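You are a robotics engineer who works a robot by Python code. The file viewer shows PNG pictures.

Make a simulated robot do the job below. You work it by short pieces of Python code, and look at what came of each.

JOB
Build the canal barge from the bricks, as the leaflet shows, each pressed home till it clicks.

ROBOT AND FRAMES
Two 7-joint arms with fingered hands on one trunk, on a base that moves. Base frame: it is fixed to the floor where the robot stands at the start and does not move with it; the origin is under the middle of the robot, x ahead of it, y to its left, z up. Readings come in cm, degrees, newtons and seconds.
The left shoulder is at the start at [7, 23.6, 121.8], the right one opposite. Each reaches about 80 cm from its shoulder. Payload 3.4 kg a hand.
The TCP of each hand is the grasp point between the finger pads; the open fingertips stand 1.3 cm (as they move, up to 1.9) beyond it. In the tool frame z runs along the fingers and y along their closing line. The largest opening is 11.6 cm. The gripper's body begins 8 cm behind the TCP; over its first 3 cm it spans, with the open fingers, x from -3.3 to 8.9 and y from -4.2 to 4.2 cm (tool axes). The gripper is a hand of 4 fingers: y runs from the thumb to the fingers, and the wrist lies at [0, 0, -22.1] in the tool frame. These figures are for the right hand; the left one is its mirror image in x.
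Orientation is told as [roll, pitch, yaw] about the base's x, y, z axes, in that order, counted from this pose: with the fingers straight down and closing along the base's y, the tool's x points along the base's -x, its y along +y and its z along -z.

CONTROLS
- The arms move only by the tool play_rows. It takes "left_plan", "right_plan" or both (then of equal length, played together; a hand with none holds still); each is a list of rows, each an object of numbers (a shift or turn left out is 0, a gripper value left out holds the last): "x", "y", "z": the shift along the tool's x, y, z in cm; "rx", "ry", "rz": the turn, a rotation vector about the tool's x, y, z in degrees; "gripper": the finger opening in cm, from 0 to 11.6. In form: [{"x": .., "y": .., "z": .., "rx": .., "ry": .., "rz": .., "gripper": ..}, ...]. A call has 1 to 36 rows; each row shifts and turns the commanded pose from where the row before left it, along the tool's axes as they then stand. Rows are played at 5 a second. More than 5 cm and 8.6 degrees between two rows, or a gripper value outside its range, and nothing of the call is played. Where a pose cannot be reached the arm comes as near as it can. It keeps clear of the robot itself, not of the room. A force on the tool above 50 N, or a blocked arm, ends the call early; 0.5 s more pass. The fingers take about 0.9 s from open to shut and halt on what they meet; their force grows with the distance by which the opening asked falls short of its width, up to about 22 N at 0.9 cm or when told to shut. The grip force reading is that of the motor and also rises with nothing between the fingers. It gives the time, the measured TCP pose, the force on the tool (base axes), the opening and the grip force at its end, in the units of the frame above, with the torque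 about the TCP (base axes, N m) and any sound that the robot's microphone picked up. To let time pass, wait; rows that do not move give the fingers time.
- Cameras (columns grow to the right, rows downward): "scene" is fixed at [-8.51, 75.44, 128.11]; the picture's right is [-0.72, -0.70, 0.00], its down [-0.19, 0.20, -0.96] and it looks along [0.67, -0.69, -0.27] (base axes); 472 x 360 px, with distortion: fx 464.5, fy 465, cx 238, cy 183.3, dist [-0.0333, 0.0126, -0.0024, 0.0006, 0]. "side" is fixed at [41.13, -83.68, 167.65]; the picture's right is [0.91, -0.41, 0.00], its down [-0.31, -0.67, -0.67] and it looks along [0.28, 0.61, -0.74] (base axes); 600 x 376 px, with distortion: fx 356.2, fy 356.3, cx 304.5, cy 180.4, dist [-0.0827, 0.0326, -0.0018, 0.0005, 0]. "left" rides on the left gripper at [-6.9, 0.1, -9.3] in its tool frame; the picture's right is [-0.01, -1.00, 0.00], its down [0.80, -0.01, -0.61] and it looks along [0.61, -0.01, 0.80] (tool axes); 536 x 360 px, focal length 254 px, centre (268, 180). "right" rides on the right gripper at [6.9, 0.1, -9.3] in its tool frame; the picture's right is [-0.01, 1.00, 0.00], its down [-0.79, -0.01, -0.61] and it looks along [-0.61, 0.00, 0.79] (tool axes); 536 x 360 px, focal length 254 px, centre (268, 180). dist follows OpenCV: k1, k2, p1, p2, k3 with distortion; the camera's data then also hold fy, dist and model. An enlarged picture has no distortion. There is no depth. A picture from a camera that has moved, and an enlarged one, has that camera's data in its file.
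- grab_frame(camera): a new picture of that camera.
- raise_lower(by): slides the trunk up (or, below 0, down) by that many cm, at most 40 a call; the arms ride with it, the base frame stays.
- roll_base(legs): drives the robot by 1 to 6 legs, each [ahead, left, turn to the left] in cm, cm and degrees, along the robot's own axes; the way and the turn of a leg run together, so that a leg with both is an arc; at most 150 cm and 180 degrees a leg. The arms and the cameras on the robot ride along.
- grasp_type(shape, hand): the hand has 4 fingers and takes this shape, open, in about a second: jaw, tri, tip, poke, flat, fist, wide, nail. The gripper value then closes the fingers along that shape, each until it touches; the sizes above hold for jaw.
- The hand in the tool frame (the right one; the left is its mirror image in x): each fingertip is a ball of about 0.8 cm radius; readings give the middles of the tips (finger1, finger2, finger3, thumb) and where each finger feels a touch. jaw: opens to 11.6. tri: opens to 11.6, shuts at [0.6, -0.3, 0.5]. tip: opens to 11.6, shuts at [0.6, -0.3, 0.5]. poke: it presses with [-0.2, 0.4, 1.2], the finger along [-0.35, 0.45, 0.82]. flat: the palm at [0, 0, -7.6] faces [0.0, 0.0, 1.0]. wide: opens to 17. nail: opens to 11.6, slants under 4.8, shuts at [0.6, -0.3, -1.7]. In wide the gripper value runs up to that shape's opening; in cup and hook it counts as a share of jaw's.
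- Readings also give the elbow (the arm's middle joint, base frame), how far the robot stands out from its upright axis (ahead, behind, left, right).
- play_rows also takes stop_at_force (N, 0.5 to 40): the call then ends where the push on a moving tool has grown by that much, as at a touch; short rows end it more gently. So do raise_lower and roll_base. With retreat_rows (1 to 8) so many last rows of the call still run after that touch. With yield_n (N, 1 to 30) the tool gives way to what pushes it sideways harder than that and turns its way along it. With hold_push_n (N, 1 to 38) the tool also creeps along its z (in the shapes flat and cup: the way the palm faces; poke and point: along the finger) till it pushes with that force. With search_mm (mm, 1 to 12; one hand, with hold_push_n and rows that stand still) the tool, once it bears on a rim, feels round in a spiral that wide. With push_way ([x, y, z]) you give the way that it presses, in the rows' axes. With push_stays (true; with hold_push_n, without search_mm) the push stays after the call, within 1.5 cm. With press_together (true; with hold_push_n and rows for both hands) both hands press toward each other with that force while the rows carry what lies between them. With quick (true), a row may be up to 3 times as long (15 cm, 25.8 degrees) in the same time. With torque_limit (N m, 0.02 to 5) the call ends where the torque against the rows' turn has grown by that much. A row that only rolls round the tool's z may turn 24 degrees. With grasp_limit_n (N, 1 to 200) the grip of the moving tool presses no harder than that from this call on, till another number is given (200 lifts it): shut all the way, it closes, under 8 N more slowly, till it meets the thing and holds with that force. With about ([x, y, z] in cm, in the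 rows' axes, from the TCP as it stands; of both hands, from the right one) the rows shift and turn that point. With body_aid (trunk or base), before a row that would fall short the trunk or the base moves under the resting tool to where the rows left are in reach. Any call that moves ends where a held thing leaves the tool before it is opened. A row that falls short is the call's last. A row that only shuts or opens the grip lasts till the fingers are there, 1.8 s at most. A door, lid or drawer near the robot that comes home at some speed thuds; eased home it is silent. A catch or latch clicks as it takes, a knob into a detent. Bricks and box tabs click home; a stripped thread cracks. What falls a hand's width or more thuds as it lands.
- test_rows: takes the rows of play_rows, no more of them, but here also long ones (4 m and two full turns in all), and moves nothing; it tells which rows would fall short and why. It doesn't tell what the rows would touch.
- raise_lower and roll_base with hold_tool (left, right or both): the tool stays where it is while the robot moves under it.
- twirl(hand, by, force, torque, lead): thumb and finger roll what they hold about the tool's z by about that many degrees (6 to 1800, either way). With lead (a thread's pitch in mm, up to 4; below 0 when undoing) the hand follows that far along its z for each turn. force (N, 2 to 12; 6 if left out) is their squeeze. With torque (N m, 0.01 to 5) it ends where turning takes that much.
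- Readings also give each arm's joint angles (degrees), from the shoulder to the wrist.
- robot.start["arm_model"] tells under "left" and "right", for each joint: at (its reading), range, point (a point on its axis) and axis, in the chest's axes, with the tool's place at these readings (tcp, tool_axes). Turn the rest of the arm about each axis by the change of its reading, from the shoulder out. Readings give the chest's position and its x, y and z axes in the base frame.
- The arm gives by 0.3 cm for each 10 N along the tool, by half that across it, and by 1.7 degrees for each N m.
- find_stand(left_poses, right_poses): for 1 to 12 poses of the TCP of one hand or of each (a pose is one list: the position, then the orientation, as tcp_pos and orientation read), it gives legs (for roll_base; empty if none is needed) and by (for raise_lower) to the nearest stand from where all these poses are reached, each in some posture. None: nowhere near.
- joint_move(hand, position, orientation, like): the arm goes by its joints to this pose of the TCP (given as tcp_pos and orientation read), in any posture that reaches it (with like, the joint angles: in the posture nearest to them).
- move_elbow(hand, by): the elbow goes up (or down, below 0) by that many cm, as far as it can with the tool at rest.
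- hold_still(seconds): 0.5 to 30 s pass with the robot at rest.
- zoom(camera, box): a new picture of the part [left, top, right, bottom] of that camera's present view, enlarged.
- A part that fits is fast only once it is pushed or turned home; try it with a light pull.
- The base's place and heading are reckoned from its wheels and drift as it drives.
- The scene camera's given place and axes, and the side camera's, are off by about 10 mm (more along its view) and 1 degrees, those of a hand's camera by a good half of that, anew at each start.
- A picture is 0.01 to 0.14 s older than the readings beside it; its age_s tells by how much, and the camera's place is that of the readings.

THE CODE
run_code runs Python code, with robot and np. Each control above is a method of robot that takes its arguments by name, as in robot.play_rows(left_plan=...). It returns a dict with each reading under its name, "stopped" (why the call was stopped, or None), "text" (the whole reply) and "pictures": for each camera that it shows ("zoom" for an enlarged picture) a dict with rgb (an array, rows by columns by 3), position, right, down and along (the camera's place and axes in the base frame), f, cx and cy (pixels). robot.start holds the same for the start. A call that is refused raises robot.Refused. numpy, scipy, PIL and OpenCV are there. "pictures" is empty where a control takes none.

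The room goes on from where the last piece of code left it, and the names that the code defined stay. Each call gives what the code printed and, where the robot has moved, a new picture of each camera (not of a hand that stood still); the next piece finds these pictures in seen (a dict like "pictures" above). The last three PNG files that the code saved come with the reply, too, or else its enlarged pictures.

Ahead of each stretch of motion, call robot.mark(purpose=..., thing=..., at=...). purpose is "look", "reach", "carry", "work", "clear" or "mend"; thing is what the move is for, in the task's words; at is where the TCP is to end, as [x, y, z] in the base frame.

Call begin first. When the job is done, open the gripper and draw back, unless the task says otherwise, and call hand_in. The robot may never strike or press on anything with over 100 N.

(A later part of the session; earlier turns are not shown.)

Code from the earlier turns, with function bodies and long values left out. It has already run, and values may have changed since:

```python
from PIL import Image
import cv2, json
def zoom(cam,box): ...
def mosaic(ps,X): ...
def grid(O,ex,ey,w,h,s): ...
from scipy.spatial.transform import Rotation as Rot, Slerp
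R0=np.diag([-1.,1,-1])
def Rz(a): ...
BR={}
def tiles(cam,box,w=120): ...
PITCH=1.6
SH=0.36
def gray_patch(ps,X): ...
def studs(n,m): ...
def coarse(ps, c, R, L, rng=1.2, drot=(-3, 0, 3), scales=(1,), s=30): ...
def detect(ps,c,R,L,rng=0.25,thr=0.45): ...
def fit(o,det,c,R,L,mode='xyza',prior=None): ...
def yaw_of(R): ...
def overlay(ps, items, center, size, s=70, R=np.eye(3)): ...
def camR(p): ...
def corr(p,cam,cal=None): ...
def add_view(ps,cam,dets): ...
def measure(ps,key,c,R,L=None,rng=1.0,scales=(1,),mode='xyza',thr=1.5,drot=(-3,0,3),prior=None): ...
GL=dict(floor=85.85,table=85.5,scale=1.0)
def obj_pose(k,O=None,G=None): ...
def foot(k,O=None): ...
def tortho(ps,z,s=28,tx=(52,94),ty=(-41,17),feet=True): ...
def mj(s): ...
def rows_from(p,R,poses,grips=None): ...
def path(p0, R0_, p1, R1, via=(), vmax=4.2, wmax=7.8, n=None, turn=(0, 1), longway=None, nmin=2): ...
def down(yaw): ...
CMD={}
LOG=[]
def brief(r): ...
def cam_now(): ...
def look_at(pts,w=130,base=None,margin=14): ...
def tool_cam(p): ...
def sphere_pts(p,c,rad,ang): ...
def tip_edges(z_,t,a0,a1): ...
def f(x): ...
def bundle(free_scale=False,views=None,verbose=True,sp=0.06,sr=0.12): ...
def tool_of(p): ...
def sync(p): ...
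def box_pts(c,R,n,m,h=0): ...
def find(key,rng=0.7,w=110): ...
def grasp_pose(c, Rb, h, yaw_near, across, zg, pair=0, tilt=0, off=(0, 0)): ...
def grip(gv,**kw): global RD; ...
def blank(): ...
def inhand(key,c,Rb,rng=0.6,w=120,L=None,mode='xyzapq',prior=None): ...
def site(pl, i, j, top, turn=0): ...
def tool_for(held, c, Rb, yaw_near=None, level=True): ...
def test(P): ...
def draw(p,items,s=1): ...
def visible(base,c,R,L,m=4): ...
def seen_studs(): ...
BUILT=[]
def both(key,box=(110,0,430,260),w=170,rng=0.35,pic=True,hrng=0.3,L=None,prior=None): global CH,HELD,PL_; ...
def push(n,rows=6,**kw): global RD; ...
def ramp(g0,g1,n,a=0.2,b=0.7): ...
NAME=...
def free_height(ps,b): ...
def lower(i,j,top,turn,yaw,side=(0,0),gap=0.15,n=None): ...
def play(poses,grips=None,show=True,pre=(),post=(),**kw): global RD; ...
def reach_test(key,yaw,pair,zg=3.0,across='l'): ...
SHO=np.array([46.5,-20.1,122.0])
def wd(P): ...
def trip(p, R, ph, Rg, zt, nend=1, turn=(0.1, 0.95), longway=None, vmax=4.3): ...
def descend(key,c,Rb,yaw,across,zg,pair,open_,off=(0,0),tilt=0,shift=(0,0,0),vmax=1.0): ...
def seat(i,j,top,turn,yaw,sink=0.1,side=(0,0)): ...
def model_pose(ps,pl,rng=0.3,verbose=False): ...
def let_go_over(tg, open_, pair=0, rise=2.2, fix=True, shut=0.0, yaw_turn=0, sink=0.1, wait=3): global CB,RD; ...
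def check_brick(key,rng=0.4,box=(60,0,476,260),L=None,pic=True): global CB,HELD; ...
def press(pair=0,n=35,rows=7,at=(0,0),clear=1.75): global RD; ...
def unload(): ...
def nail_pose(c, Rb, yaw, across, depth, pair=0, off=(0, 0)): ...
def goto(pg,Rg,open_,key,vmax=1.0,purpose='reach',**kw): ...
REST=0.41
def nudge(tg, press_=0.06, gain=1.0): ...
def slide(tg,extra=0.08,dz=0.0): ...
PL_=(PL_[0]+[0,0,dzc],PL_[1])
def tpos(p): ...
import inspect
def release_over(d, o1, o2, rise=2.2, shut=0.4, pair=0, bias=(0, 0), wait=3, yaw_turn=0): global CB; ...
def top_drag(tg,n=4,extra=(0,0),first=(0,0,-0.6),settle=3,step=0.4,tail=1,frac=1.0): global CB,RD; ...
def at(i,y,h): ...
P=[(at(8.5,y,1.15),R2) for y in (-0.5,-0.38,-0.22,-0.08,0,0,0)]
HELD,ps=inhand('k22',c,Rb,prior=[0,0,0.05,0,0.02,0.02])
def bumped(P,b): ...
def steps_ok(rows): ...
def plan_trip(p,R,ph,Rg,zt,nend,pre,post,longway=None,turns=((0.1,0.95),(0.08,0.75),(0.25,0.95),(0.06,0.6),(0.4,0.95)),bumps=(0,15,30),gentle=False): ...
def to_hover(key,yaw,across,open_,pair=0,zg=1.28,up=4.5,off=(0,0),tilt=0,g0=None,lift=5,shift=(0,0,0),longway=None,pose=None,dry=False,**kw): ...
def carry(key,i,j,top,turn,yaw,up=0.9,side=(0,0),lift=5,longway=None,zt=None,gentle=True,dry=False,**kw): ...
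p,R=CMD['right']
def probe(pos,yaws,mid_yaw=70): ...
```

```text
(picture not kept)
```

```python
def long_trip(p,R,ph,Rg,zt,dy,n=34,up0=(1.2,2.8),nend=1):
    pre=[(p+[0,0,u],R) for u in up0]; p1=pre[-1][0]
    u0=p1[:2]; mid=(p1[:2]+ph[:2])/2; out=(mid-SHO[:2])/np.linalg.norm(mid-SHO[:2])
    for bow in (0,4,8,12,16,22,28,36):
        via=[np.r_[p1[:2],zt]]+([np.r_[mid+out*bow,zt]] if bow else [])+[np.r_[ph[:2],zt]]*nend
        P=path(p1,R,ph,Rg,via=via,n=n,longway=dy); d=wd(P)
        if d.min()>min(27,min(d[0],d[-1])-1.5): break
    rest=Rot.from_matrix(Rg@(Rz(dy)@R).T).as_rotvec(); w=np.ones(n); w[0]=w[-1]=0.5; u=np.cumsum(w)/w.sum()
    return pre+[(q,Rot.from_rotvec(rest*u[k]).as_matrix()@Rz(dy*u[k])@R) for k,(q,_) in enumerate(P)]
sync(cam_now()); unload(); p,R=CMD['right']
c,Rb=obj_pose('t34'); pg,Rg=grasp_pose(c,Rb,0.64,180,'l',0.9,0); ph=pg+[0,0,4.5]
dy=(yaw_of(Rg@R0.T)-yaw_of(R@R0.T))%360
P=long_trip(p,R,ph,Rg,96.5,dy); rows=rows_from(p,R,P); print(dy,len(P),steps_ok(rows)); tr=robot.test_rows(right_plan=rows)['text']; print(tr[:300])
if tr.startswith('every') and steps_ok(rows):
    robot.mark(purpose='reach',thing=NAME['t34'],at=pg.round(1).tolist())
    r=play(P,ramp(0,7.6,len(P)))
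    c,Rb,ps=find('t34')
    V=[corr(p,'right') for p in tiles('right',[0,0,536,300],190)]
    Image.fromarray(tortho(V,GL['floor']+0.0,s=30,tx=(50,80),ty=(-10,17))).save('a.png')
else: blank()
```

```text
266.1309048988619 36 True
every row is in reach
right fingertips at the last pose, as now bent (base frame): [[61.5, 14.0, 92.3], [57.7, 14.1, 92.3], [57.7, 15.1, 92.4], [61.5, 14.9, 92.4]]
time_s: 207.9 | right_tcp_pos: [59.69, 14.39, 92.85] | right_orientation: [-0.2, -0.5, -179.8] | right_contact_force: [0.1, 0.2, -0.6] | right_wrist_torque: [0.03, 0.03, 0.03] | right_finger_gap: 7.69 | right_grip_force: 0.1 | right_fingertips: [[1.94, 4.59, 0.49], [-1.96, 4.65, 0.53], [-1.89, -4.62, 0.54], [1.91, -4.56, 0.44]] | right_joint angles: [-58.4, 140.5, 51.7, 112.9, -72.4, 66.5, 27.8] | right joints allow a turn about the tool's z of: [150.0, -200.0]
   reading - command [ 0.22 -0.14  0.53] [ 0.2   0.5  -0.23]
t34 studs 12 at [59.64 14.64 87.49] yaw -89.52 vs map [0.17 0.11 0.07] 0.05 res 0.0011
at 208 s; pictures: scene, right, side, a.png
```

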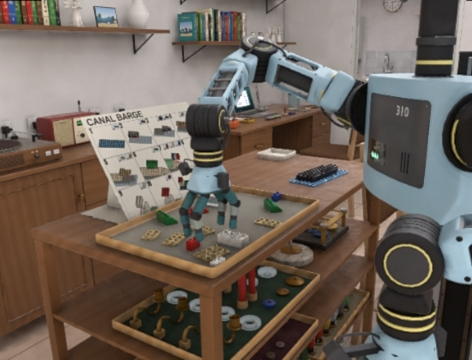

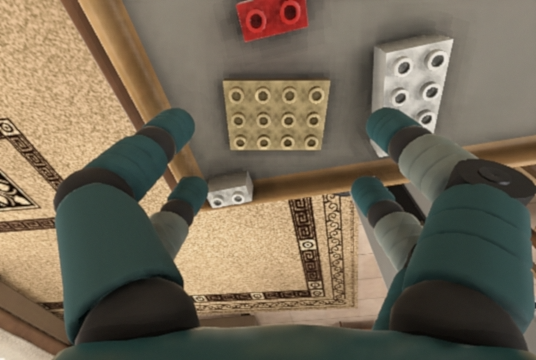

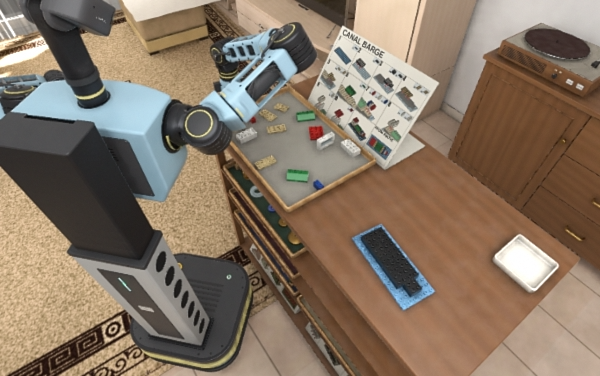

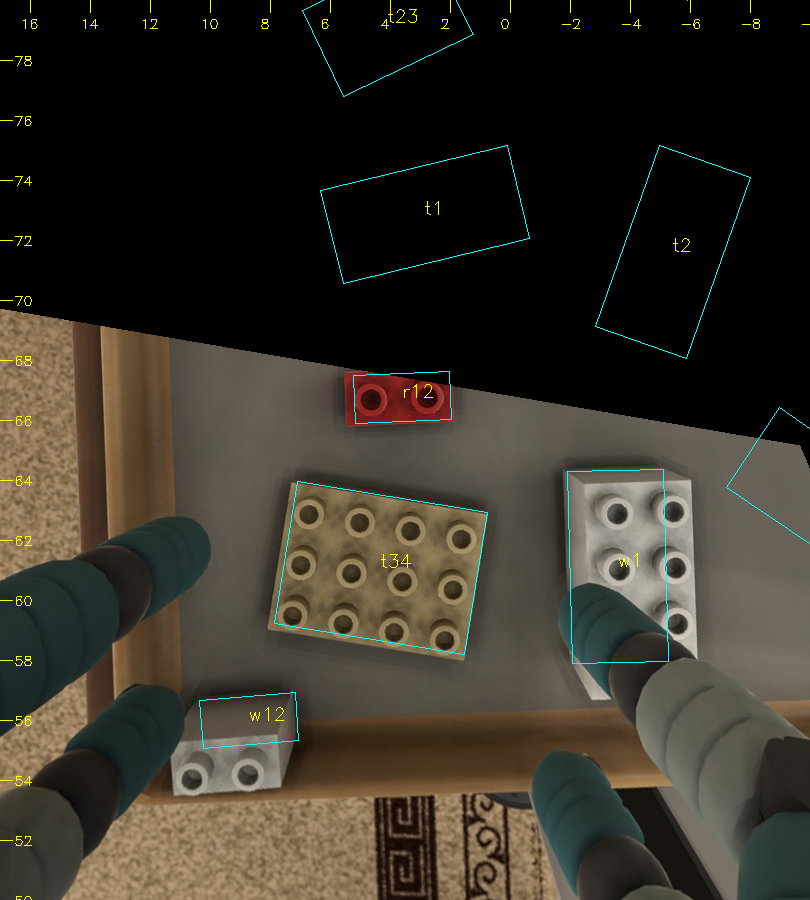

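```python
r=descend('t34',c,Rb,180,'l',0.8,0,7.3)
t,R=sync(cam_now()); print('tcp',t,'tip middle over floor',t[2]-0.5-(c[2]-1.0))
Image.fromarray(zoom('right',[90,30,450,272])['rgb']).save('a.png')
p=zoom('scene',[170,205,240,258]); Image.fromarray(p['rgb']).save('b.png')
```

```text
time_s: 209.6 | right_tcp_pos: [59.55, 14.67, 87.87] | right_orientation: [0.1, -0.3, -179.2] | right_contact_force: [0.0, 0.3, 1.6] | right_wrist_torque: [0.0, 0.0, 0.0] | right_finger_gap: 7.28 | right_grip_force: 0.0 | right_fingertips: [[1.98, 4.33, 0.51], [-1.84, 4.41, 0.51], [-1.79, -4.42, 0.51], [1.91, -4.37, 0.49]] | right_touch: [[2.02, 4.83, 1.31], -, [-1.83, -4.77, 1.28], -] | right_joint angles: [-63.7, 143.7, 48.2, 111.1, -77.1, 60.3, 29.3] | right joints allow a turn about the tool's z of: [140.0, -200.0]
   reading - command [-0.09  0.03  0.08] [-0.1   0.3   0.32]
tcp [59.77 14.59 87.8 ] tip middle over floor 0.806110516950568
at 210 s; pictures: scene, right, side, a.png, b.png
```

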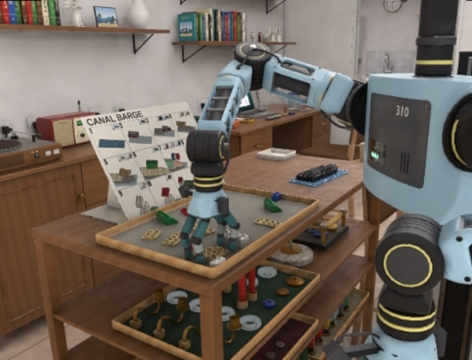

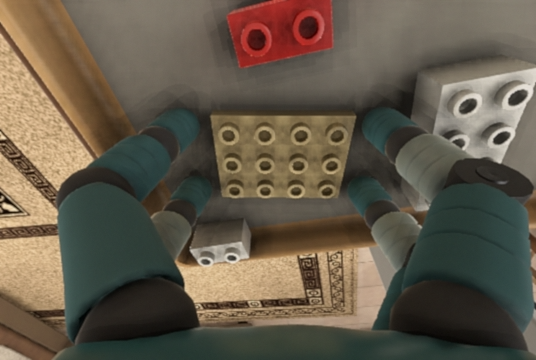

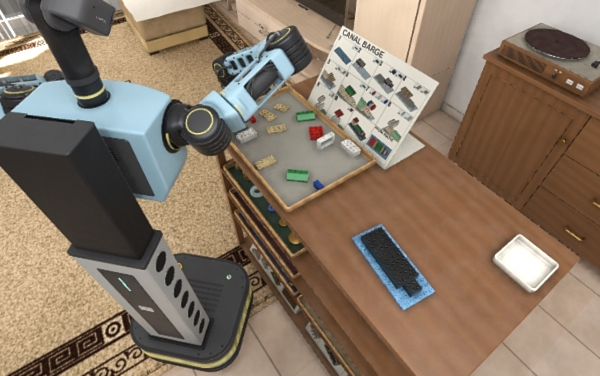

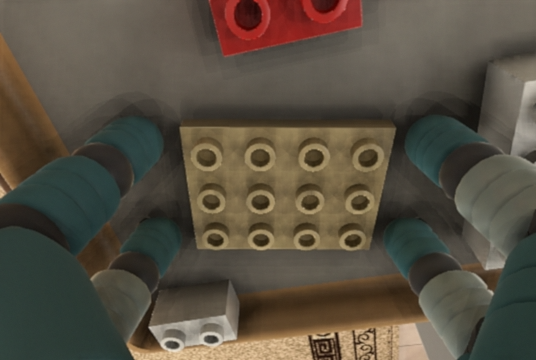

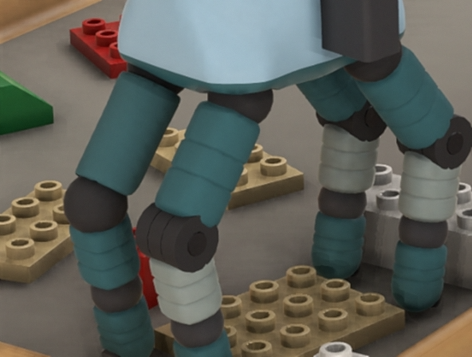

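```python
r=grip(5.7)
HELD,ps=inhand('t34',c,Rb)
t,R=CMD['right']
robot.mark(purpose='carry',thing=NAME['t34'],at=[79.5,-46.2,90.2])
r=play([(t+[0,0,0.3],R),(t+[0,0,0.8],R),(t+[0,0,1.3],R)])
t,R=sync(cam_now()); HELD,ps=inhand('t34',t+R@HELD[0],R@HELD[1])
Image.fromarray(zoom('right',[90,30,450,272])['rgb']).save('a.png')
p=zoom('scene',[180,220,240,265]); Image.fromarray(p['rgb']).save('b.png')
```

```text
time_s: 210.5 | right_tcp_pos: [59.55, 14.71, 87.87] | right_orientation: [0.0, -0.2, -179.2] | right_contact_force: [-1.4, 0.2, 3.5] | right_mean force: [0.16, 0.47, 3.54] | right_wrist_torque: [-0.02, 0.0, 0.01] | right_finger_gap: 6.01 | right_grip_force: 16.9 | right_fingertips: [[1.87, 3.87, 0.5], [-1.9, 3.84, 0.55], [-1.88, -3.86, 0.44], [1.94, -3.75, 0.49]] | right_touch: [[2.0, 3.8, 1.01], [-1.84, 3.61, 0.97], [-1.87, -3.71, 0.99], [1.82, -3.29, 0.84]] | right_joint angles: [-63.7, 143.7, 48.1, 111.0, -77.2, 60.2, 29.3] | right joints allow a turn about the tool's z of: [140.0, -200.0]
held: studs 12 res 0.0014 in tool [-0.   -0.01  0.39] lean [ -0.08   0.03 -91.  ] world [59.77 14.65 87.41]
time_s: 211.8 | right_tcp_pos: [59.58, 14.63, 88.56] | right_orientation: [0.1, -0.3, -179.3] | right_contact_force: [0.5, -0.2, 0.0] | right_wrist_torque: [0.01, -0.03, -0.06] | right_finger_gap: 5.71 | right_grip_force: 0.0 | right_fingertips: [[1.9, 3.7, 0.5], [-1.86, 3.65, 0.47], [-1.88, -3.7, 0.41], [1.86, -3.61, 0.44]] | right_joint angles: [-62.6, 143.5, 48.4, 111.5, -76.1, 61.0, 29.1] | right joints allow a turn about the tool's z of: [140.0, -200.0] | stopped in row 3 (right hand): the held thing left the tool; the commanded pose is now the measured one
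   reading - command [-0.19  0.04 -0.54] [-0.03  0.23  0.16]
held: studs 12 res 0.0018 in tool [ 0.08 -0.04  1.18] lean [ -0.31   0.12 -90.93] world [59.62 14.76 87.38]
at 212 s; pictures: scene, right, side, a.png, b.png
```

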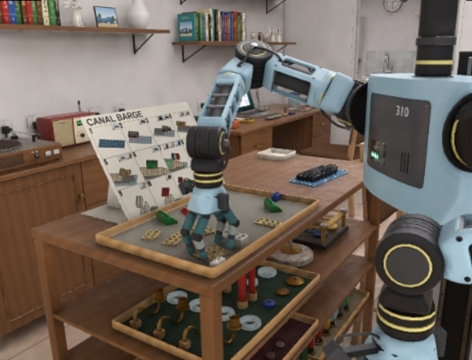

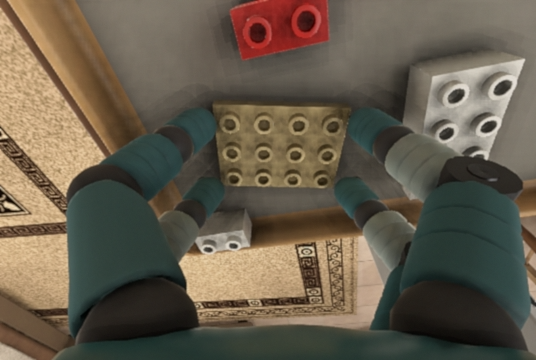

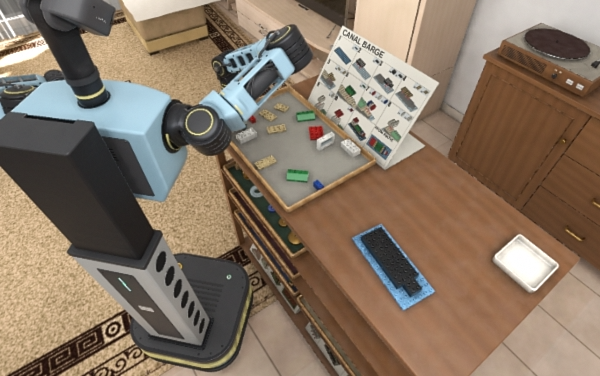

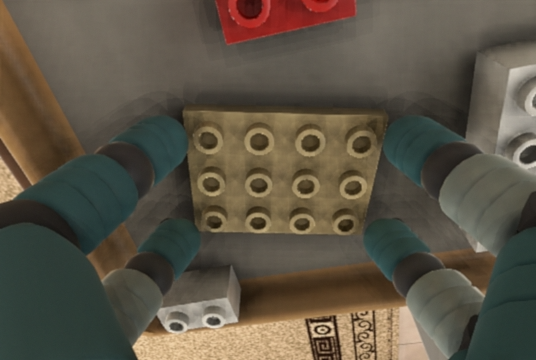

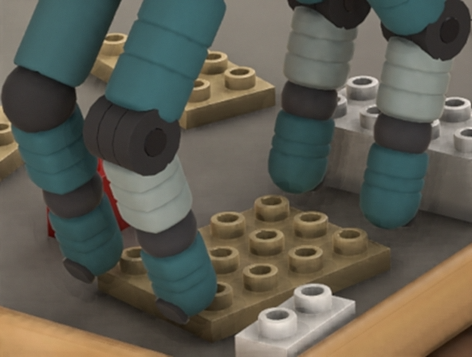

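```python
for r_ in LOG:
    if r_.get('right_shape')=='nail':
        print(r_['time_s'],'gap',r_['right_finger_gap'],'F',r_['right_grip_force'],'tips',r_['right_fingertips'],'touch',r_.get('right_touch'),'z',r_['right_tcp_pos'][2],'f',r_['right_contact_force'])
print(robot.start.keys())
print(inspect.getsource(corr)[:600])
blank()
```

```text
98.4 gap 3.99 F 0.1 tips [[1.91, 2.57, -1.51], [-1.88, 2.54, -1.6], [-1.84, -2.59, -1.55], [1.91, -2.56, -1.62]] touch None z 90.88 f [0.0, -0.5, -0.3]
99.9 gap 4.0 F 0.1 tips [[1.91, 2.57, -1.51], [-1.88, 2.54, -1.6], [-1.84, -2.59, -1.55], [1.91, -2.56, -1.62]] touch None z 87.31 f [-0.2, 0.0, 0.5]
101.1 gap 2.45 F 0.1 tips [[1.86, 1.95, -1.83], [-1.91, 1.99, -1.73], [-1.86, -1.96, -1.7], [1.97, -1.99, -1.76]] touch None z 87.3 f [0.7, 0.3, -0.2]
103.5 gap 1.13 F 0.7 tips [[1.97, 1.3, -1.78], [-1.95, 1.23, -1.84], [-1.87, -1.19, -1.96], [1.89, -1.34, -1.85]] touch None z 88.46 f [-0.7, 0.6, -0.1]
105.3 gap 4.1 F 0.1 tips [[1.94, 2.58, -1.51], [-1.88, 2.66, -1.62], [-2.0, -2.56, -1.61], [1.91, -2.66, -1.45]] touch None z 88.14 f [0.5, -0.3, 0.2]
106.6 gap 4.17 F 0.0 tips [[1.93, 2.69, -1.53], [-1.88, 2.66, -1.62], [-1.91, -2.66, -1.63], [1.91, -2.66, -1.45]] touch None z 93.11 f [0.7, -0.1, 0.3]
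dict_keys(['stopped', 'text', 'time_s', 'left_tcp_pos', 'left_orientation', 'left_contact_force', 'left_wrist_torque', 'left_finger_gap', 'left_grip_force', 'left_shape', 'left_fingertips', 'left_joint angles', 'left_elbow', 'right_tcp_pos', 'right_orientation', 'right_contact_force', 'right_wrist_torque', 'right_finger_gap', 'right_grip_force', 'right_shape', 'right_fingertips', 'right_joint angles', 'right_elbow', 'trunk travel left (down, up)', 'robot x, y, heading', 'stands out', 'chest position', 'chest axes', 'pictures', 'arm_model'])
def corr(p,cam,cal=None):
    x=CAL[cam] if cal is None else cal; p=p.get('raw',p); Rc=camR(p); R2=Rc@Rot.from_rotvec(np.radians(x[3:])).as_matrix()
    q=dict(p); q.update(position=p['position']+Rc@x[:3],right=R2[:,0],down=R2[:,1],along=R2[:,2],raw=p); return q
at 212 s; pictures: a.png
```

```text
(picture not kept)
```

```python
t,R=sync(cam_now())
robot.mark(purpose='mend',thing=NAME['t34'],at=(t+[0,0,2.6]).round(1).tolist())
r=play([(t+[0,0,1.0],R),(t+[0,0,2.2],R),(t+[0,0,2.6],R)],show=False)
r=robot.grasp_type(shape='nail',hand='right'); brief(r)
r=grip(6.9)
Image.fromarray(zoom('right',[40,60,500,369-9])['rgb']).save('a.png')
p=zoom('scene',[170,195,250,256]); Image.fromarray(p['rgb']).save('b.png')
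```

```text
time_s: 213.8 | right_tcp_pos: [59.67, 14.67, 91.15] | right_orientation: [0.1, -0.3, -179.2] | right_contact_force: [0.3, 0.1, -0.9] | right_wrist_torque: [-0.01, -0.02, -0.03] | right_finger_gap: 11.36 | right_grip_force: 0.0 | right_fingertips: [[1.95, 6.49, 0.55], [-1.83, 6.51, 0.47], [-1.93, -6.36, 0.47], [1.91, -6.48, 0.58]] | right_joint angles: [-59.3, 142.4, 49.5, 112.2, -73.2, 63.8, 27.9]
time_s: 215.1 | right_tcp_pos: [59.67, 14.67, 91.15] | right_orientation: [0.1, -0.3, -179.2] | right_contact_force: [0.5, 0.3, 0.2] | right_mean force: [-0.01, -0.09, 0.0] | right_wrist_torque: [-0.01, -0.02, 0.0] | right_finger_gap: 6.9 | right_grip_force: 0.1 | right_fingertips: [[1.92, 4.25, 0.28], [-1.86, 4.37, 0.16], [-1.84, -4.17, 0.21], [1.86, -4.17, 0.18]] | right_joint angles: [-59.3, 142.4, 49.5, 112.2, -73.2, 63.8, 27.9] | right joints allow a turn about the tool's z of: [140.0, -200.0]
at 215 s; pictures: scene, right, side, a.png, b.png
```

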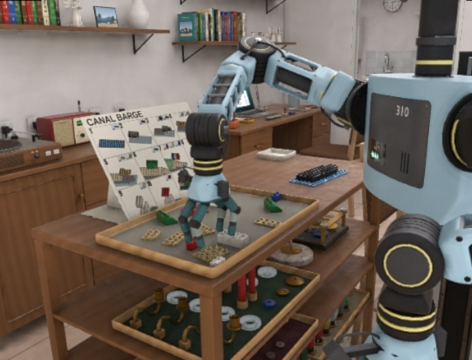

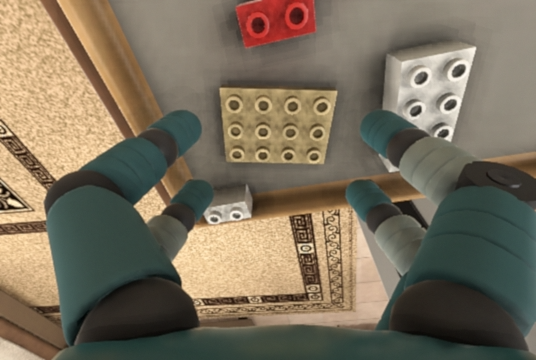

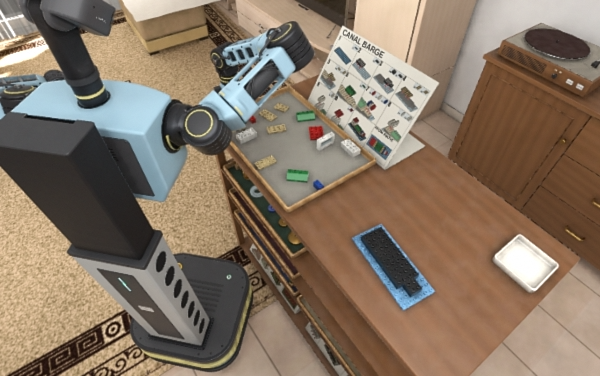

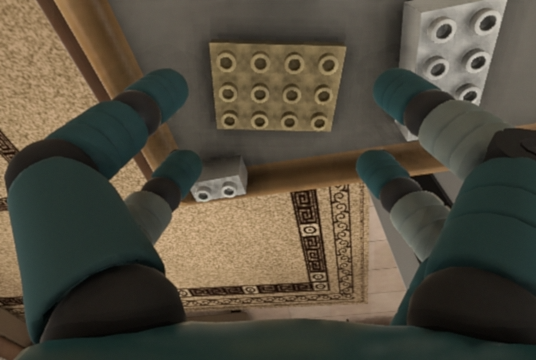

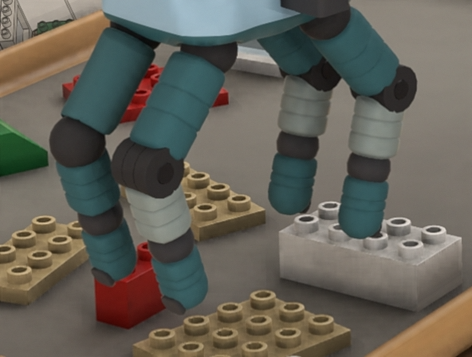

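```python
r=grip(5.3)
def sideview(xs=(1.9,-1.9),s=60):
    ps=[corr(p,'right') for p in tiles('right',[0,60,536,360],190)]; t,R=tool_of(ps[0]); ims=[]
    for x in xs:
        X=grid(t+R@np.array([x,-9,-7.0]),R[:,1],R[:,2],18,9,s); im=np.ascontiguousarray(mosaic(ps,X))
        for y in range(-9,10): cv2.line(im,(int((y+9)*s),0),(int((y+9)*s),im.shape[0]),(255,255,0) if y else (255,0,0),1); cv2.putText(im,str(y),(int((y+9)*s)+2,12),0,0.4,(255,255,0),1)
        for z in range(-7,3): cv2.line(im,(0,int((z+7)*s)),(im.shape[1],int((z+7)*s)),(255,255,0) if z else (255,0,0),1); cv2.putText(im,str(z),(2,int((z+7)*s)-2),0,0.4,(255,255,0),1)
        ims.append(im)
    return np.vstack(ims)
Image.fromarray(sideview()).save('a.png')
p=zoom('scene',[170,195,250,256]); Image.fromarray(p['rgb']).save('b.png')
```

```text
time_s: 216.3 | right_tcp_pos: [59.67, 14.67, 91.15] | right_orientation: [0.1, -0.3, -179.2] | right_contact_force: [0.0, 0.1, 0.3] | right_mean force: [-0.01, 0.28, 0.18] | right_wrist_torque: [0.01, 0.04, 0.03] | right_finger_gap: 5.44 | right_grip_force: 0.1 | right_fingertips: [[1.88, 3.25, -0.95], [-1.91, 3.08, -0.89], [-1.94, -3.22, -0.94], [1.91, -3.24, -0.93]] | right_joint angles: [-59.3, 142.4, 49.5, 112.2, -73.2, 63.8, 27.9] | right joints allow a turn about the tool's z of: [140.0, -200.0]
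at 216 s; pictures: scene, right, side, a.png, b.png
```

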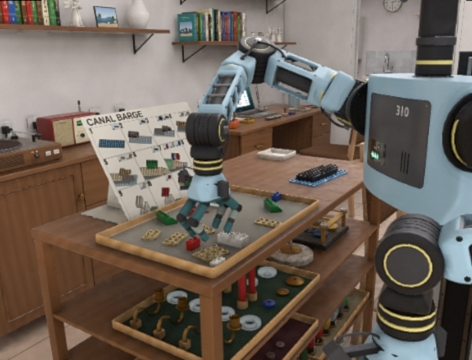

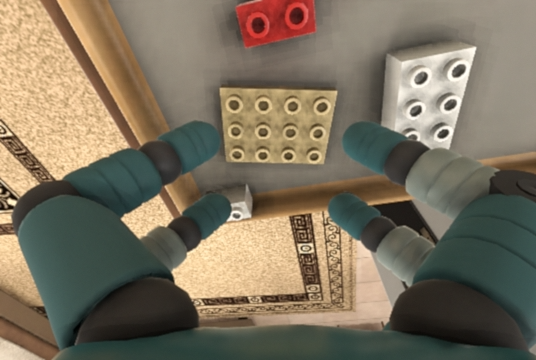

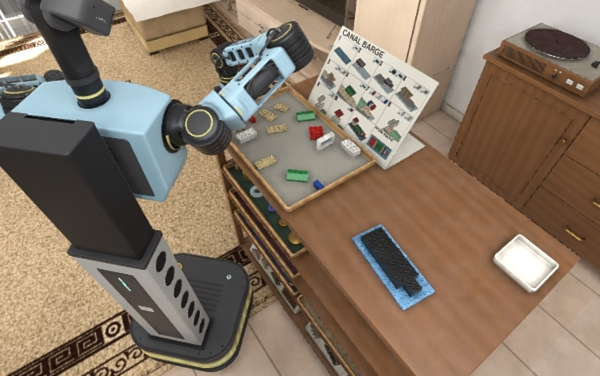

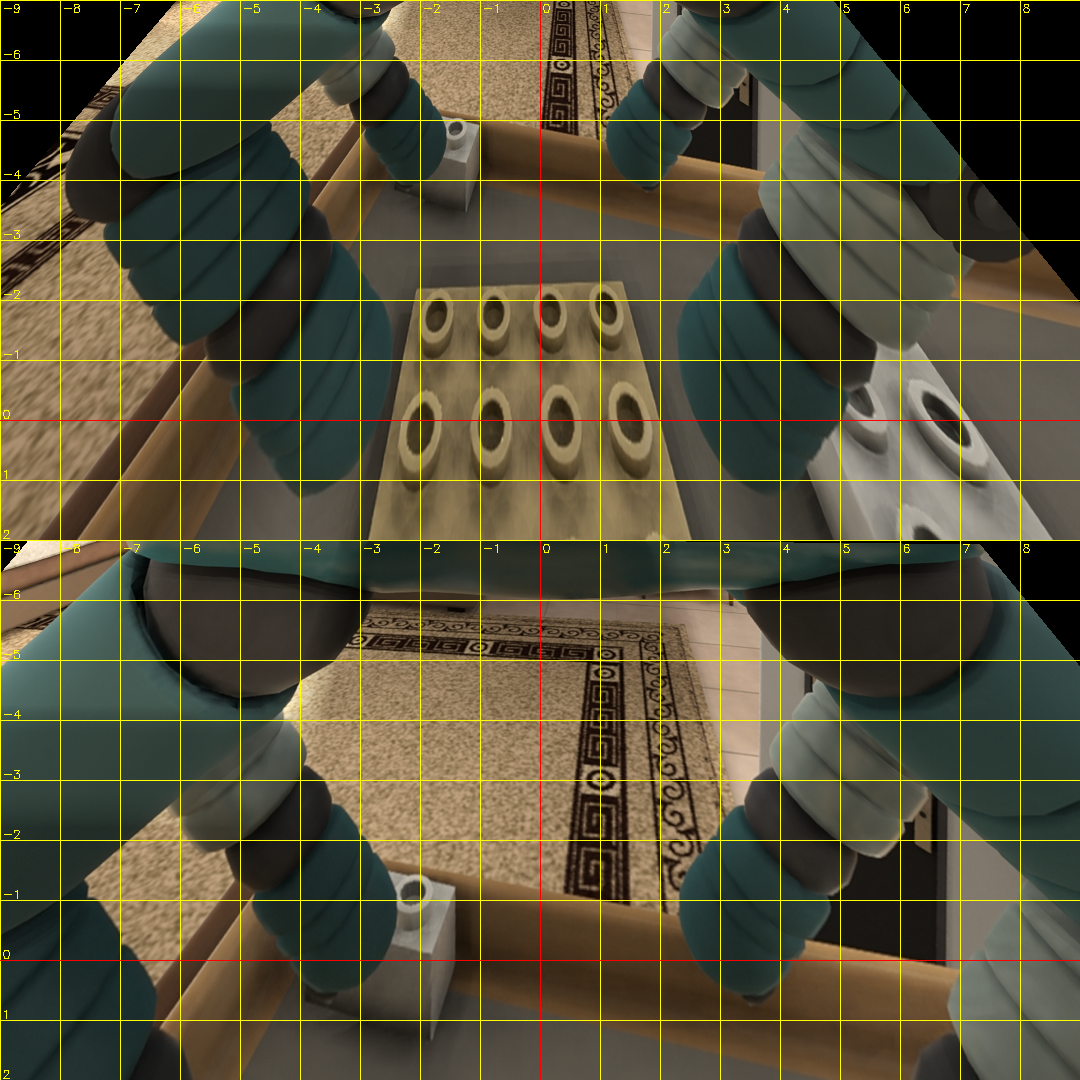

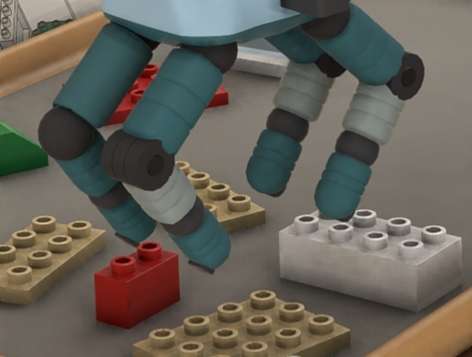

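```python
for r_ in LOG:
    f=r_['right_contact_force']; 
    if r_.get('right_touch') is not None or abs(f[2])>2.5:
        T=np.array(r_['right_fingertips']); tc=r_.get('right_touch')
        print(r_['time_s'],r_['right_shape'],'gap',r_['right_finger_gap'],'G',r_['right_grip_force'],'fz',f[2],(r_.get('right_mean force') or [0,0,None])[2],'z',r_['right_tcp_pos'][2],'tips',np.abs(T[:,1]).tolist(),T[:,2].tolist(),'touch',None if tc is None else [None if x is None else (abs(x[1]),x[2]) for x in tc],(r_['stopped'] or '')[:40])
blank()
```

```text
11.5 tip gap 2.22 G 7.6 fz 14.4 8.09 z 89.12 tips [1.39, 1.5, 1.47, 1.65] [0.26, 0.29, 0.31, 0.25] touch [(1.42, 1.04), (1.57, 1.1), (1.55, 1.23), (1.66, 0.78)] 
14.5 tip gap 4.44 G 0.1 fz 8.0 None z 87.8 tips [3.08, 3.04, 3.01, 3.0] [0.49, 0.39, 0.51, 0.41] touch None 
15.8 tip gap 2.79 G 16.0 fz 20.1 9.48 z 87.97 tips [1.8, 1.7, 1.8, 1.82] [0.27, 0.26, 0.32, 0.33] touch [(1.51, 0.3), (1.57, 0.27), (1.59, 0.25), (1.63, 0.31)] 
17.3 tip gap 2.49 G 7.5 fz 0.2 None z 92.1 tips [1.8, 1.78, 1.83, 1.72] [0.27, 0.46, 0.4, 0.37] touch [(1.61, 0.29), (1.65, 0.33), (1.62, 0.42), (1.55, 0.47)] 
21.8 tip gap 2.42 G 5.6 fz 0.3 None z 90.11 tips [1.9, 1.78, 1.98, 1.88] [0.48, 0.46, 0.37, 0.38] touch [(1.48, 0.41), (1.44, 0.46), (1.59, 0.45), (1.61, 0.37)] 
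23.0 tip gap 2.42 G 5.4 fz -0.5 None z 88.73 tips [1.9, 1.78, 1.98, 1.88] [0.48, 0.46, 0.37, 0.38] touch [(1.5, 0.38), (1.51, 0.38), (1.63, 0.34), (1.58, 0.41)] 
25.2 tip gap 2.46 G 6.0 fz 3.1 None z 88.41 tips [1.9, 1.86, 1.98, 1.88] [0.48, 0.47, 0.37, 0.38] touch [(1.62, 0.4), (1.54, 0.34), (1.67, 0.44), (1.63, 0.34)] stopped in row 8 (right hand): the force
27.0 tip gap 2.68 G 12.3 fz 23.8 18.53 z 88.12 tips [1.75, 1.85, 1.72, 1.8] [0.28, 0.33, 0.24, 0.28] touch [(1.57, 0.47), (1.64, 0.31), (1.54, 0.29), (1.61, 0.41)] 
28.4 tip gap 2.71 G 12.3 fz 33.8 31.68 z 88.07 tips [1.69, 1.72, 1.72, 1.8] [0.38, 0.27, 0.24, 0.28] touch [(1.63, 0.51), (1.61, 0.43), (1.72, 0.45), (1.73, 0.47)] 
42.5 tip gap 4.62 G 1.7 fz 4.3 2.2 z 88.32 tips [3.65, 2.16, 2.06, 3.35] [0.38, 0.33, 0.36, 0.43] touch [(3.33, 0.39), None, None, (3.07, 0.36)] 
48.4 tip gap 4.91 G 0.3 fz 0.0 None z 91.07 tips [3.59, 2.92, 3.06, 3.4] [0.55, 0.37, 0.48, 0.54] touch [(3.28, 0.54), None, None, (3.12, 0.51)] 
49.7 tip gap 4.91 G 0.1 fz 0.3 None z 88.86 tips [3.59, 2.92, 3.06, 3.4] [0.55, 0.37, 0.48, 0.54] touch [(3.32, 0.49), None, None, (3.05, 0.57)] 
50.4 tip gap 4.91 G 0.2 fz 1.8 None z 88.86 tips [3.59, 2.92, 3.06, 3.4] [0.55, 0.37, 0.48, 0.54] touch [(3.3, 0.53), None, None, (3.07, 0.52)] 
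58.4 tip gap 2.58 G 0.0 fz -0.7 None z 90.56 tips [2.59, 1.48, 1.29, 2.62] [0.46, 0.48, 0.43, 0.54] touch [(2.77, 1.37), None, None, None] 
60.1 tip gap 2.45 G 21.9 fz 31.2 19.07 z 89.86 tips [2.54, 0.61, 0.31, 2.61] [0.37, 0.31, 0.47, 0.37] touch [(2.55, 1.2), None, None, (2.78, 1.15)] 
76.7 tip gap 4.67 G 1.7 fz 5.1 3.21 z 88.02 tips [3.59, 2.25, 2.25, 3.39] [0.55, 0.45, 0.43, 0.49] touch [(3.24, 0.56), None, None, (3.01, 0.43)] 
81.3 tip gap 4.96 G 0.5 fz -0.4 None z 89.68 tips [3.59, 2.94, 2.92, 3.39] [0.55, 0.38, 0.32, 0.49] touch [(3.26, 0.55), None, None, (3.13, 0.46)] 
82.5 tip gap 4.92 G 0.4 fz 0.8 None z 88.84 tips [3.59, 2.94, 2.92, 3.39] [0.55, 0.38, 0.32, 0.49] touch [(3.33, 0.52), None, None, (3.1, 0.5)] 
91.1 tip gap 0.0 G 22.0 fz 32.5 24.18 z 90.18 tips [0.49, 0.56, 0.48, 0.35] [0.31, 0.38, 0.46, 0.46] touch None 
92.1 tip gap 0.0 G 21.9 fz 35.6 34.61 z 90.13 tips [0.49, 0.56, 0.48, 0.35] [0.31, 0.38, 0.46, 0.46] touch None 
111.2 jaw gap 2.59 G 6.2 fz 19.6 4.42 z 88.34 tips [1.86, 1.86, 1.86, 1.91] [0.38, 0.43, 0.44, 0.43] touch [(1.57, 0.41), (1.64, 0.4), (1.55, 0.46), (1.65, 0.37)] 
115.9 jaw gap 2.46 G 6.3 fz -0.6 None z 90.3 tips [1.8, 1.86, 1.86, 1.91] [0.37, 0.43, 0.44, 0.43] touch [(1.62, 0.34), (1.64, 0.36), (1.59, 0.36), (1.63, 0.39)] 
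117.2 jaw gap 2.48 G 5.7 fz 3.6 None z 89.17 tips [1.8, 1.74, 1.86, 1.91] [0.37, 0.36, 0.44, 0.43] touch [(1.69, 0.43), (1.53, 0.46), (1.56, 0.34), (1.61, 0.33)] 
118.1 jaw gap 2.48 G 5.7 fz 4.9 None z 89.19 tips [1.8, 1.86, 1.86, 1.76] [0.37, 0.4, 0.44, 0.42] touch [(1.57, 0.44), (1.55, 0.48), (1.62, 0.34), (1.6, 0.44)] 
118.8 jaw gap 2.48 G 6.2 fz 4.0 None z 89.13 tips [1.8, 1.86, 1.8, 1.76] [0.37, 0.4, 0.33, 0.42] touch [(1.58, 0.39), (1.47, 0.36), (1.59, 0.4), (1.59, 0.38)] 
120.9 jaw gap 2.59 G 10.4 fz 35.6 23.85 z 88.19 tips [1.84, 1.77, 1.82, 1.8] [0.4, 0.29, 0.23, 0.32] touch [(1.7, 0.47), (1.62, 0.41), (1.59, 0.28), (1.59, 0.47)] 
135.6 jaw gap 2.34 G 2.5 fz 0.1 None z 90.81 tips [1.93, 1.9, 1.92, 1.93] [0.44, 0.45, 0.54, 0.47] touch [(1.56, 0.42), (1.64, 0.5), (1.59, 0.54), (1.6, 0.38)] 
142.1 jaw gap 2.3 G 2.9 fz 0.4 None z 89.69 tips [1.93, 1.9, 1.92, 1.93] [0.44, 0.45, 0.54, 0.47] touch [(1.66, 0.38), (1.59, 0.52), (1.63, 0.48), (1.61, 0.35)] 
143.3 jaw gap 2.3 G 2.8 fz -0.5 None z 88.64 tips [1.93, 1.9, 1.92, 1.93] [0.44, 0.45, 0.54, 0.47] touch [(1.61, 0.4), (1.6, 0.48), (1.55, 0.49), (1.57, 0.4)] 
150.5 jaw gap 0.28 G 0.0 fz 1.4 None z 90.4 tips [1.06, 0.97, 0.97, 0.94] [0.44, 0.5, 0.48, 0.55] touch [None, (1.1, 1.04), None, None] 
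156.7 jaw gap 0.28 G 0.0 fz 9.4 8.67 z 90.76 tips [0.89, 0.8, 0.97, 0.94] [0.38, 0.41, 0.48, 0.55] touch [(0.87, 1.3), (0.73, 1.29), None, None] 
159.0 jaw gap 0.26 G 0.0 fz 3.1 4.69 z 90.62 tips [0.83, 0.92, 0.97, 0.94] [0.42, 0.55, 0.48, 0.55] touch [(1.03, 1.03), None, None, None] 
163.9 jaw gap 7.21 G 10.3 fz 3.5 None z 88.77 tips [4.16, 4.16, 4.29, 4.32] [0.5, 0.5, 0.48, 0.43] touch [(3.71, 0.62), (3.65, 0.55), (3.8, 0.59), (3.89, 0.54)] stopped in row 9 (right hand): the held 
167.8 jaw gap 6.25 G 0.1 fz -0.2 -0.1 z 88.66 tips [3.98, 3.88, 3.94, 3.95] [0.52, 0.53, 0.48, 0.55] touch [None, (3.18, 0.51), None, None] 
175.4 jaw gap 0.0 G 22.1 fz 38.6 27.82 z 90.32 tips [0.51, 0.4, 0.47, 0.25] [0.38, 0.41, 0.5, 0.48] touch None 
183.3 jaw gap 2.38 G 6.1 fz 1.2 0.09 z 88.2 tips [2.08, 0.68, 0.72, 2.14] [0.36, -0.01, -0.06, 0.3] touch [(1.61, 0.39), None, None, (1.55, 0.4)] 
190.0 jaw gap 2.43 G 4.0 fz -0.3 None z 90.08 tips [2.04, 1.11, 1.23, 2.09] [0.55, 0.16, 0.22, 0.51] touch [(1.61, 0.51), None, None, (1.61, 0.51)] 
191.7 jaw gap 2.43 G 3.8 fz 1.8 None z 88.59 tips [2.2, 1.31, 1.23, 2.09] [0.49, 0.18, 0.22, 0.51] touch [(1.53, 0.44), None, None, (1.53, 0.48)] 
198.2 jaw gap 0.0 G 21.8 fz 27.6 20.46 z 90.28 tips [0.5, 0.4, 0.5, 0.45] [0.48, 0.36, 0.44, 0.35] touch None 
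199.7 jaw gap 0.0 G 22.1 fz 36.9 34.9 z 90.23 tips [0.5, 0.4, 0.5, 0.31] [0.48, 0.36, 0.44, 0.26] touch None 
209.6 jaw gap 7.28 G 0.0 fz 1.6 None z 87.87 tips [4.33, 4.41, 4.42, 4.37] [0.51, 0.51, 0.51, 0.49] touch [(4.83, 1.31), None, (4.77, 1.28), None] 
210.5 jaw gap 6.01 G 16.9 fz 3.5 3.54 z 87.87 tips [3.87, 3.84, 3.86, 3.75] [0.5, 0.55, 0.44, 0.49] touch [(3.8, 1.01), (3.61, 0.97), (3.71, 0.99), (3.29, 0.84)]
at 216 s; pictures: a.png
```

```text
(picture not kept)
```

```python
KEY='t2'
NAILZ=-0.72      # tool z of the nails' edges when they slant
def plate_pose(c,Rb,yaw,h=0.0,off=(0,0),nz=NAILZ):
    pg,Rg=grasp_pose(c,Rb,0.64,yaw,'w',0,0,0,off); pg[2]=c[2]-SH-0.64+h+nz; return pg,Rg
sync(cam_now()); p,R=CMD['right']; c,Rb=obj_pose('t2'); pg,Rg=plate_pose(c,Rb,170); ph=pg+[0,0,4.2]
P=path(p,R,ph,Rg,via=[np.r_[ph[:2],p[2]+0.3]],vmax=3.2); test(P+[(pg,Rg)])
robot.mark(purpose='reach',thing=NAME['t2'],at=pg.round(1).tolist())
r=play(P,ramp(5.3,3.6,len(P),0.0,0.5))
c,Rb,ps=find('t2')
Image.fromarray(sideview()).save('a.png')
p=zoom('scene',[170,175,250,236]); Image.fromarray(p['rgb']).save('b.png')
```

```text
['every row is in reach', 'right fingertips at the last pose, as now bent (base frame): [[72.7, 3.4, 86.6], [68.9, 4.2, 86.6], [70.0, 10.4, 86.6], [73.8, 9.8, 86.7]]']
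time_s: 218.2 | right_tcp_pos: [71.22, 7.08, 89.99] | right_orientation: [-0.2, 0.0, 170.5] | right_contact_force: [0.6, -0.3, 0.0] | right_wrist_torque: [0.0, -0.01, -0.02] | right_finger_gap: 3.6 | right_grip_force: 0.0 | right_fingertips: [[1.91, 2.47, -1.74], [-1.91, 2.49, -1.67], [-1.89, -2.42, -1.7], [1.75, -2.44, -1.72]] | right_joint angles: [-50.6, 120.9, 36.1, 113.2, -78.8, 66.5, 18.6] | right joints allow a turn about the tool's z of: [170.0, -190.0]
   reading - command [-0.27  0.37  0.09] [ 0.2  -0.03  0.29]
t2 studs 8 at [71.6   6.67 87.37] yaw 170.22 vs map [ 0.11 -0.04 -0.05] 0.01 res 0.0015
at 218 s; pictures: scene, right, side, a.png, b.png
```

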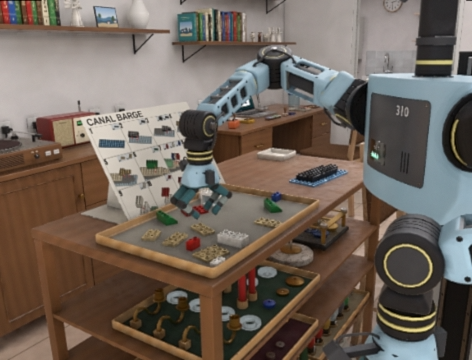

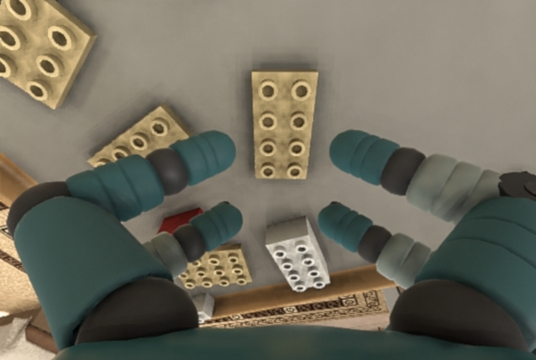

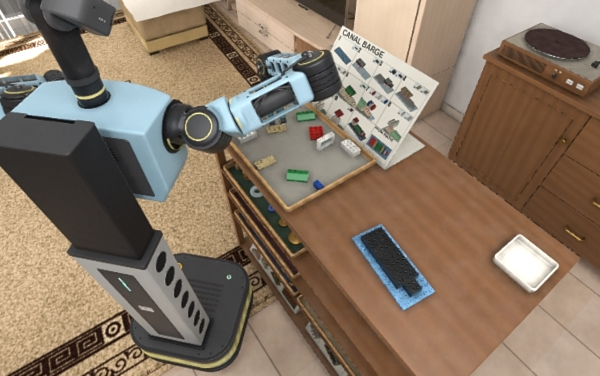

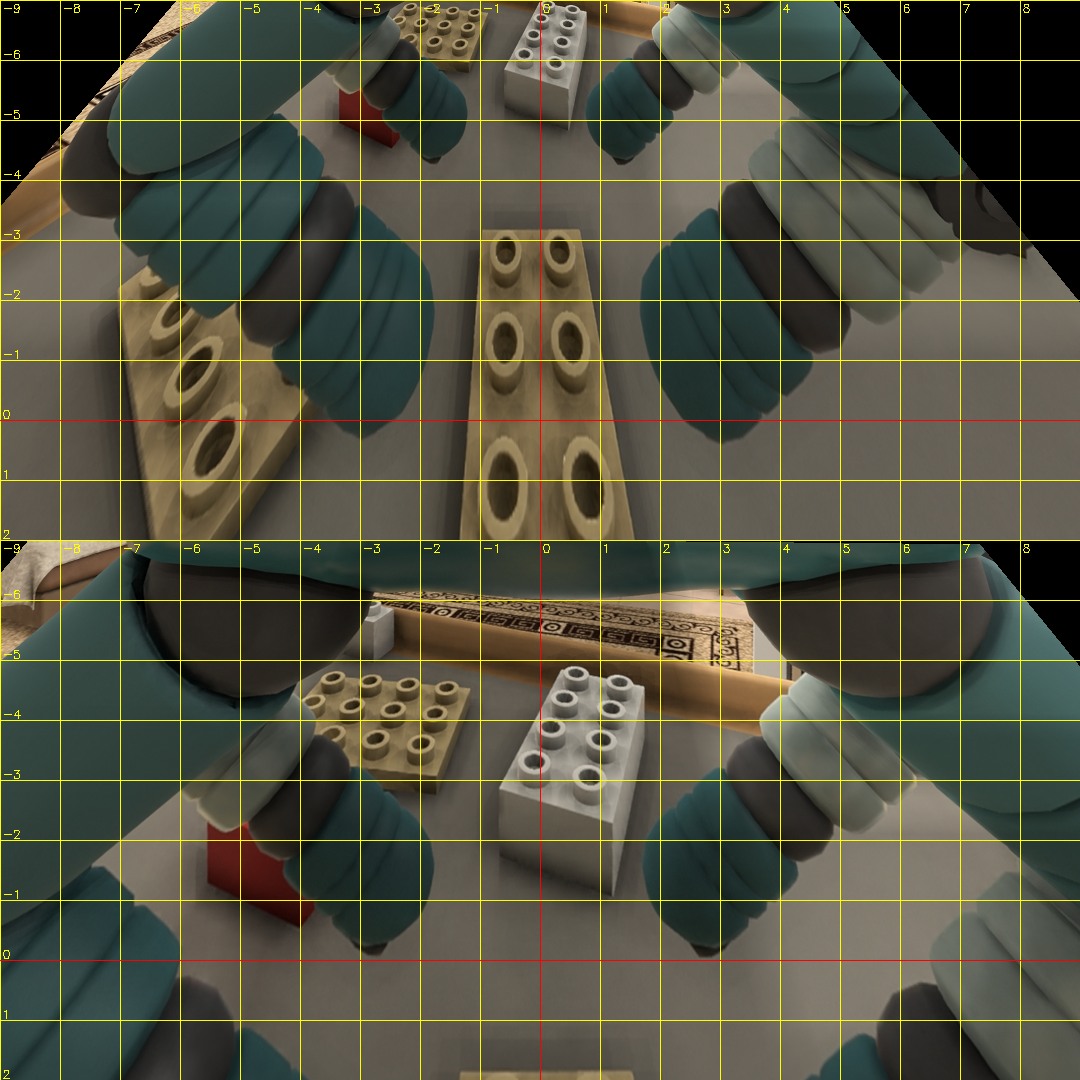

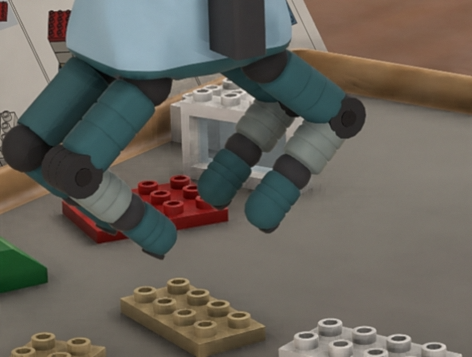

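```python
pg,Rg=plate_pose(c,Rb,170,h=0.05)
r=goto(pg,Rg,3.6,'t2')
r=robot.play_rows(right_plan=[dict(z=0.0)]*4,hold_push_n=3); RD=r; LOG.append(r); brief(r)
r=robot.play_rows(right_plan=[dict(gripper=0.0)],hold_push_n=3,grasp_limit_n=5); RD=r; LOG.append(r); brief(r)
t,R=sync(cam_now()); HELD,ps=inhand('t2',c,Rb)
Image.fromarray(zoom('right',[110,60,430,275])['rgb']).save('a.png')
p=zoom('scene',[180,200,235,241]); Image.fromarray(p['rgb']).save('b.png')
```

```text
time_s: 219.8 | right_tcp_pos: [71.65, 6.84, 85.75] | right_orientation: [-0.2, -0.1, 170.0] | right_contact_force: [-0.1, -0.7, 1.5] | right_wrist_torque: [-0.04, -0.01, -0.04] | right_finger_gap: 3.6 | right_grip_force: 0.1 | right_fingertips: [[1.91, 2.47, -1.74], [-1.91, 2.49, -1.67], [-1.89, -2.42, -1.7], [1.75, -2.44, -1.72]] | right_touch: [[1.83, 2.44, -0.72], -, -, -] | right_joint angles: [-55.7, 123.4, 32.8, 111.1, -81.3, 59.1, 19.4] | right joints allow a turn about the tool's z of: [160.0, -190.0]
   reading - command [0.05 0.17 0.05] [ 0.21  0.06 -0.22]
time_s: 220.8 | right_tcp_pos: [71.64, 6.81, 85.72] | right_orientation: [-0.2, -0.1, 170.0] | right_contact_force: [-0.1, -0.5, 1.9] | right_mean force: [0.26, 0.09, 1.96] | right_wrist_torque: [-0.05, 0.03, 0.0] | right_finger_gap: 3.54 | right_grip_force: 0.1 | right_fingertips: [[1.91, 2.47, -1.74], [-1.91, 2.49, -1.67], [-1.89, -2.42, -1.7], [1.75, -2.44, -1.72]] | right_touch: [[1.75, 2.46, -0.75], [-1.92, 2.35, -0.82], -, [1.43, -2.47, -0.73]] | right_joint angles: [-55.7, 123.4, 32.8, 111.1, -81.4, 59.0, 19.4] | right joints allow a turn about the tool's z of: [160.0, -190.0]
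time_s: 221.6 | right_tcp_pos: [71.65, 6.84, 85.73] | right_orientation: [-0.2, -0.1, 170.0] | right_contact_force: [0.8, -0.3, 3.3] | right_wrist_torque: [0.0, 0.0, 0.02] | right_finger_gap: 2.57 | right_grip_force: 5.1 | right_fingertips: [[1.9, 2.01, -1.9], [-1.95, 2.06, -1.75], [-1.81, -2.16, -1.75], [1.82, -1.99, -1.78]] | right_touch: [[1.89, 1.58, -1.39], [-1.86, 1.63, -1.4], [-1.95, -1.56, -1.38], [1.75, -1.64, -1.26]] | right_joint angles: [-55.7, 123.3, 32.8, 111.1, -81.4, 59.0, 19.4] | right joints allow a turn about the tool's z of: [160.0, -190.0]
held: studs 8 res 0.002 in tool [-0.1  -0.04 -1.69] lean [  0.    -0.19 169.79] world [71.58  6.64 87.42]
at 222 s; pictures: scene, right, side, a.png, b.png
```

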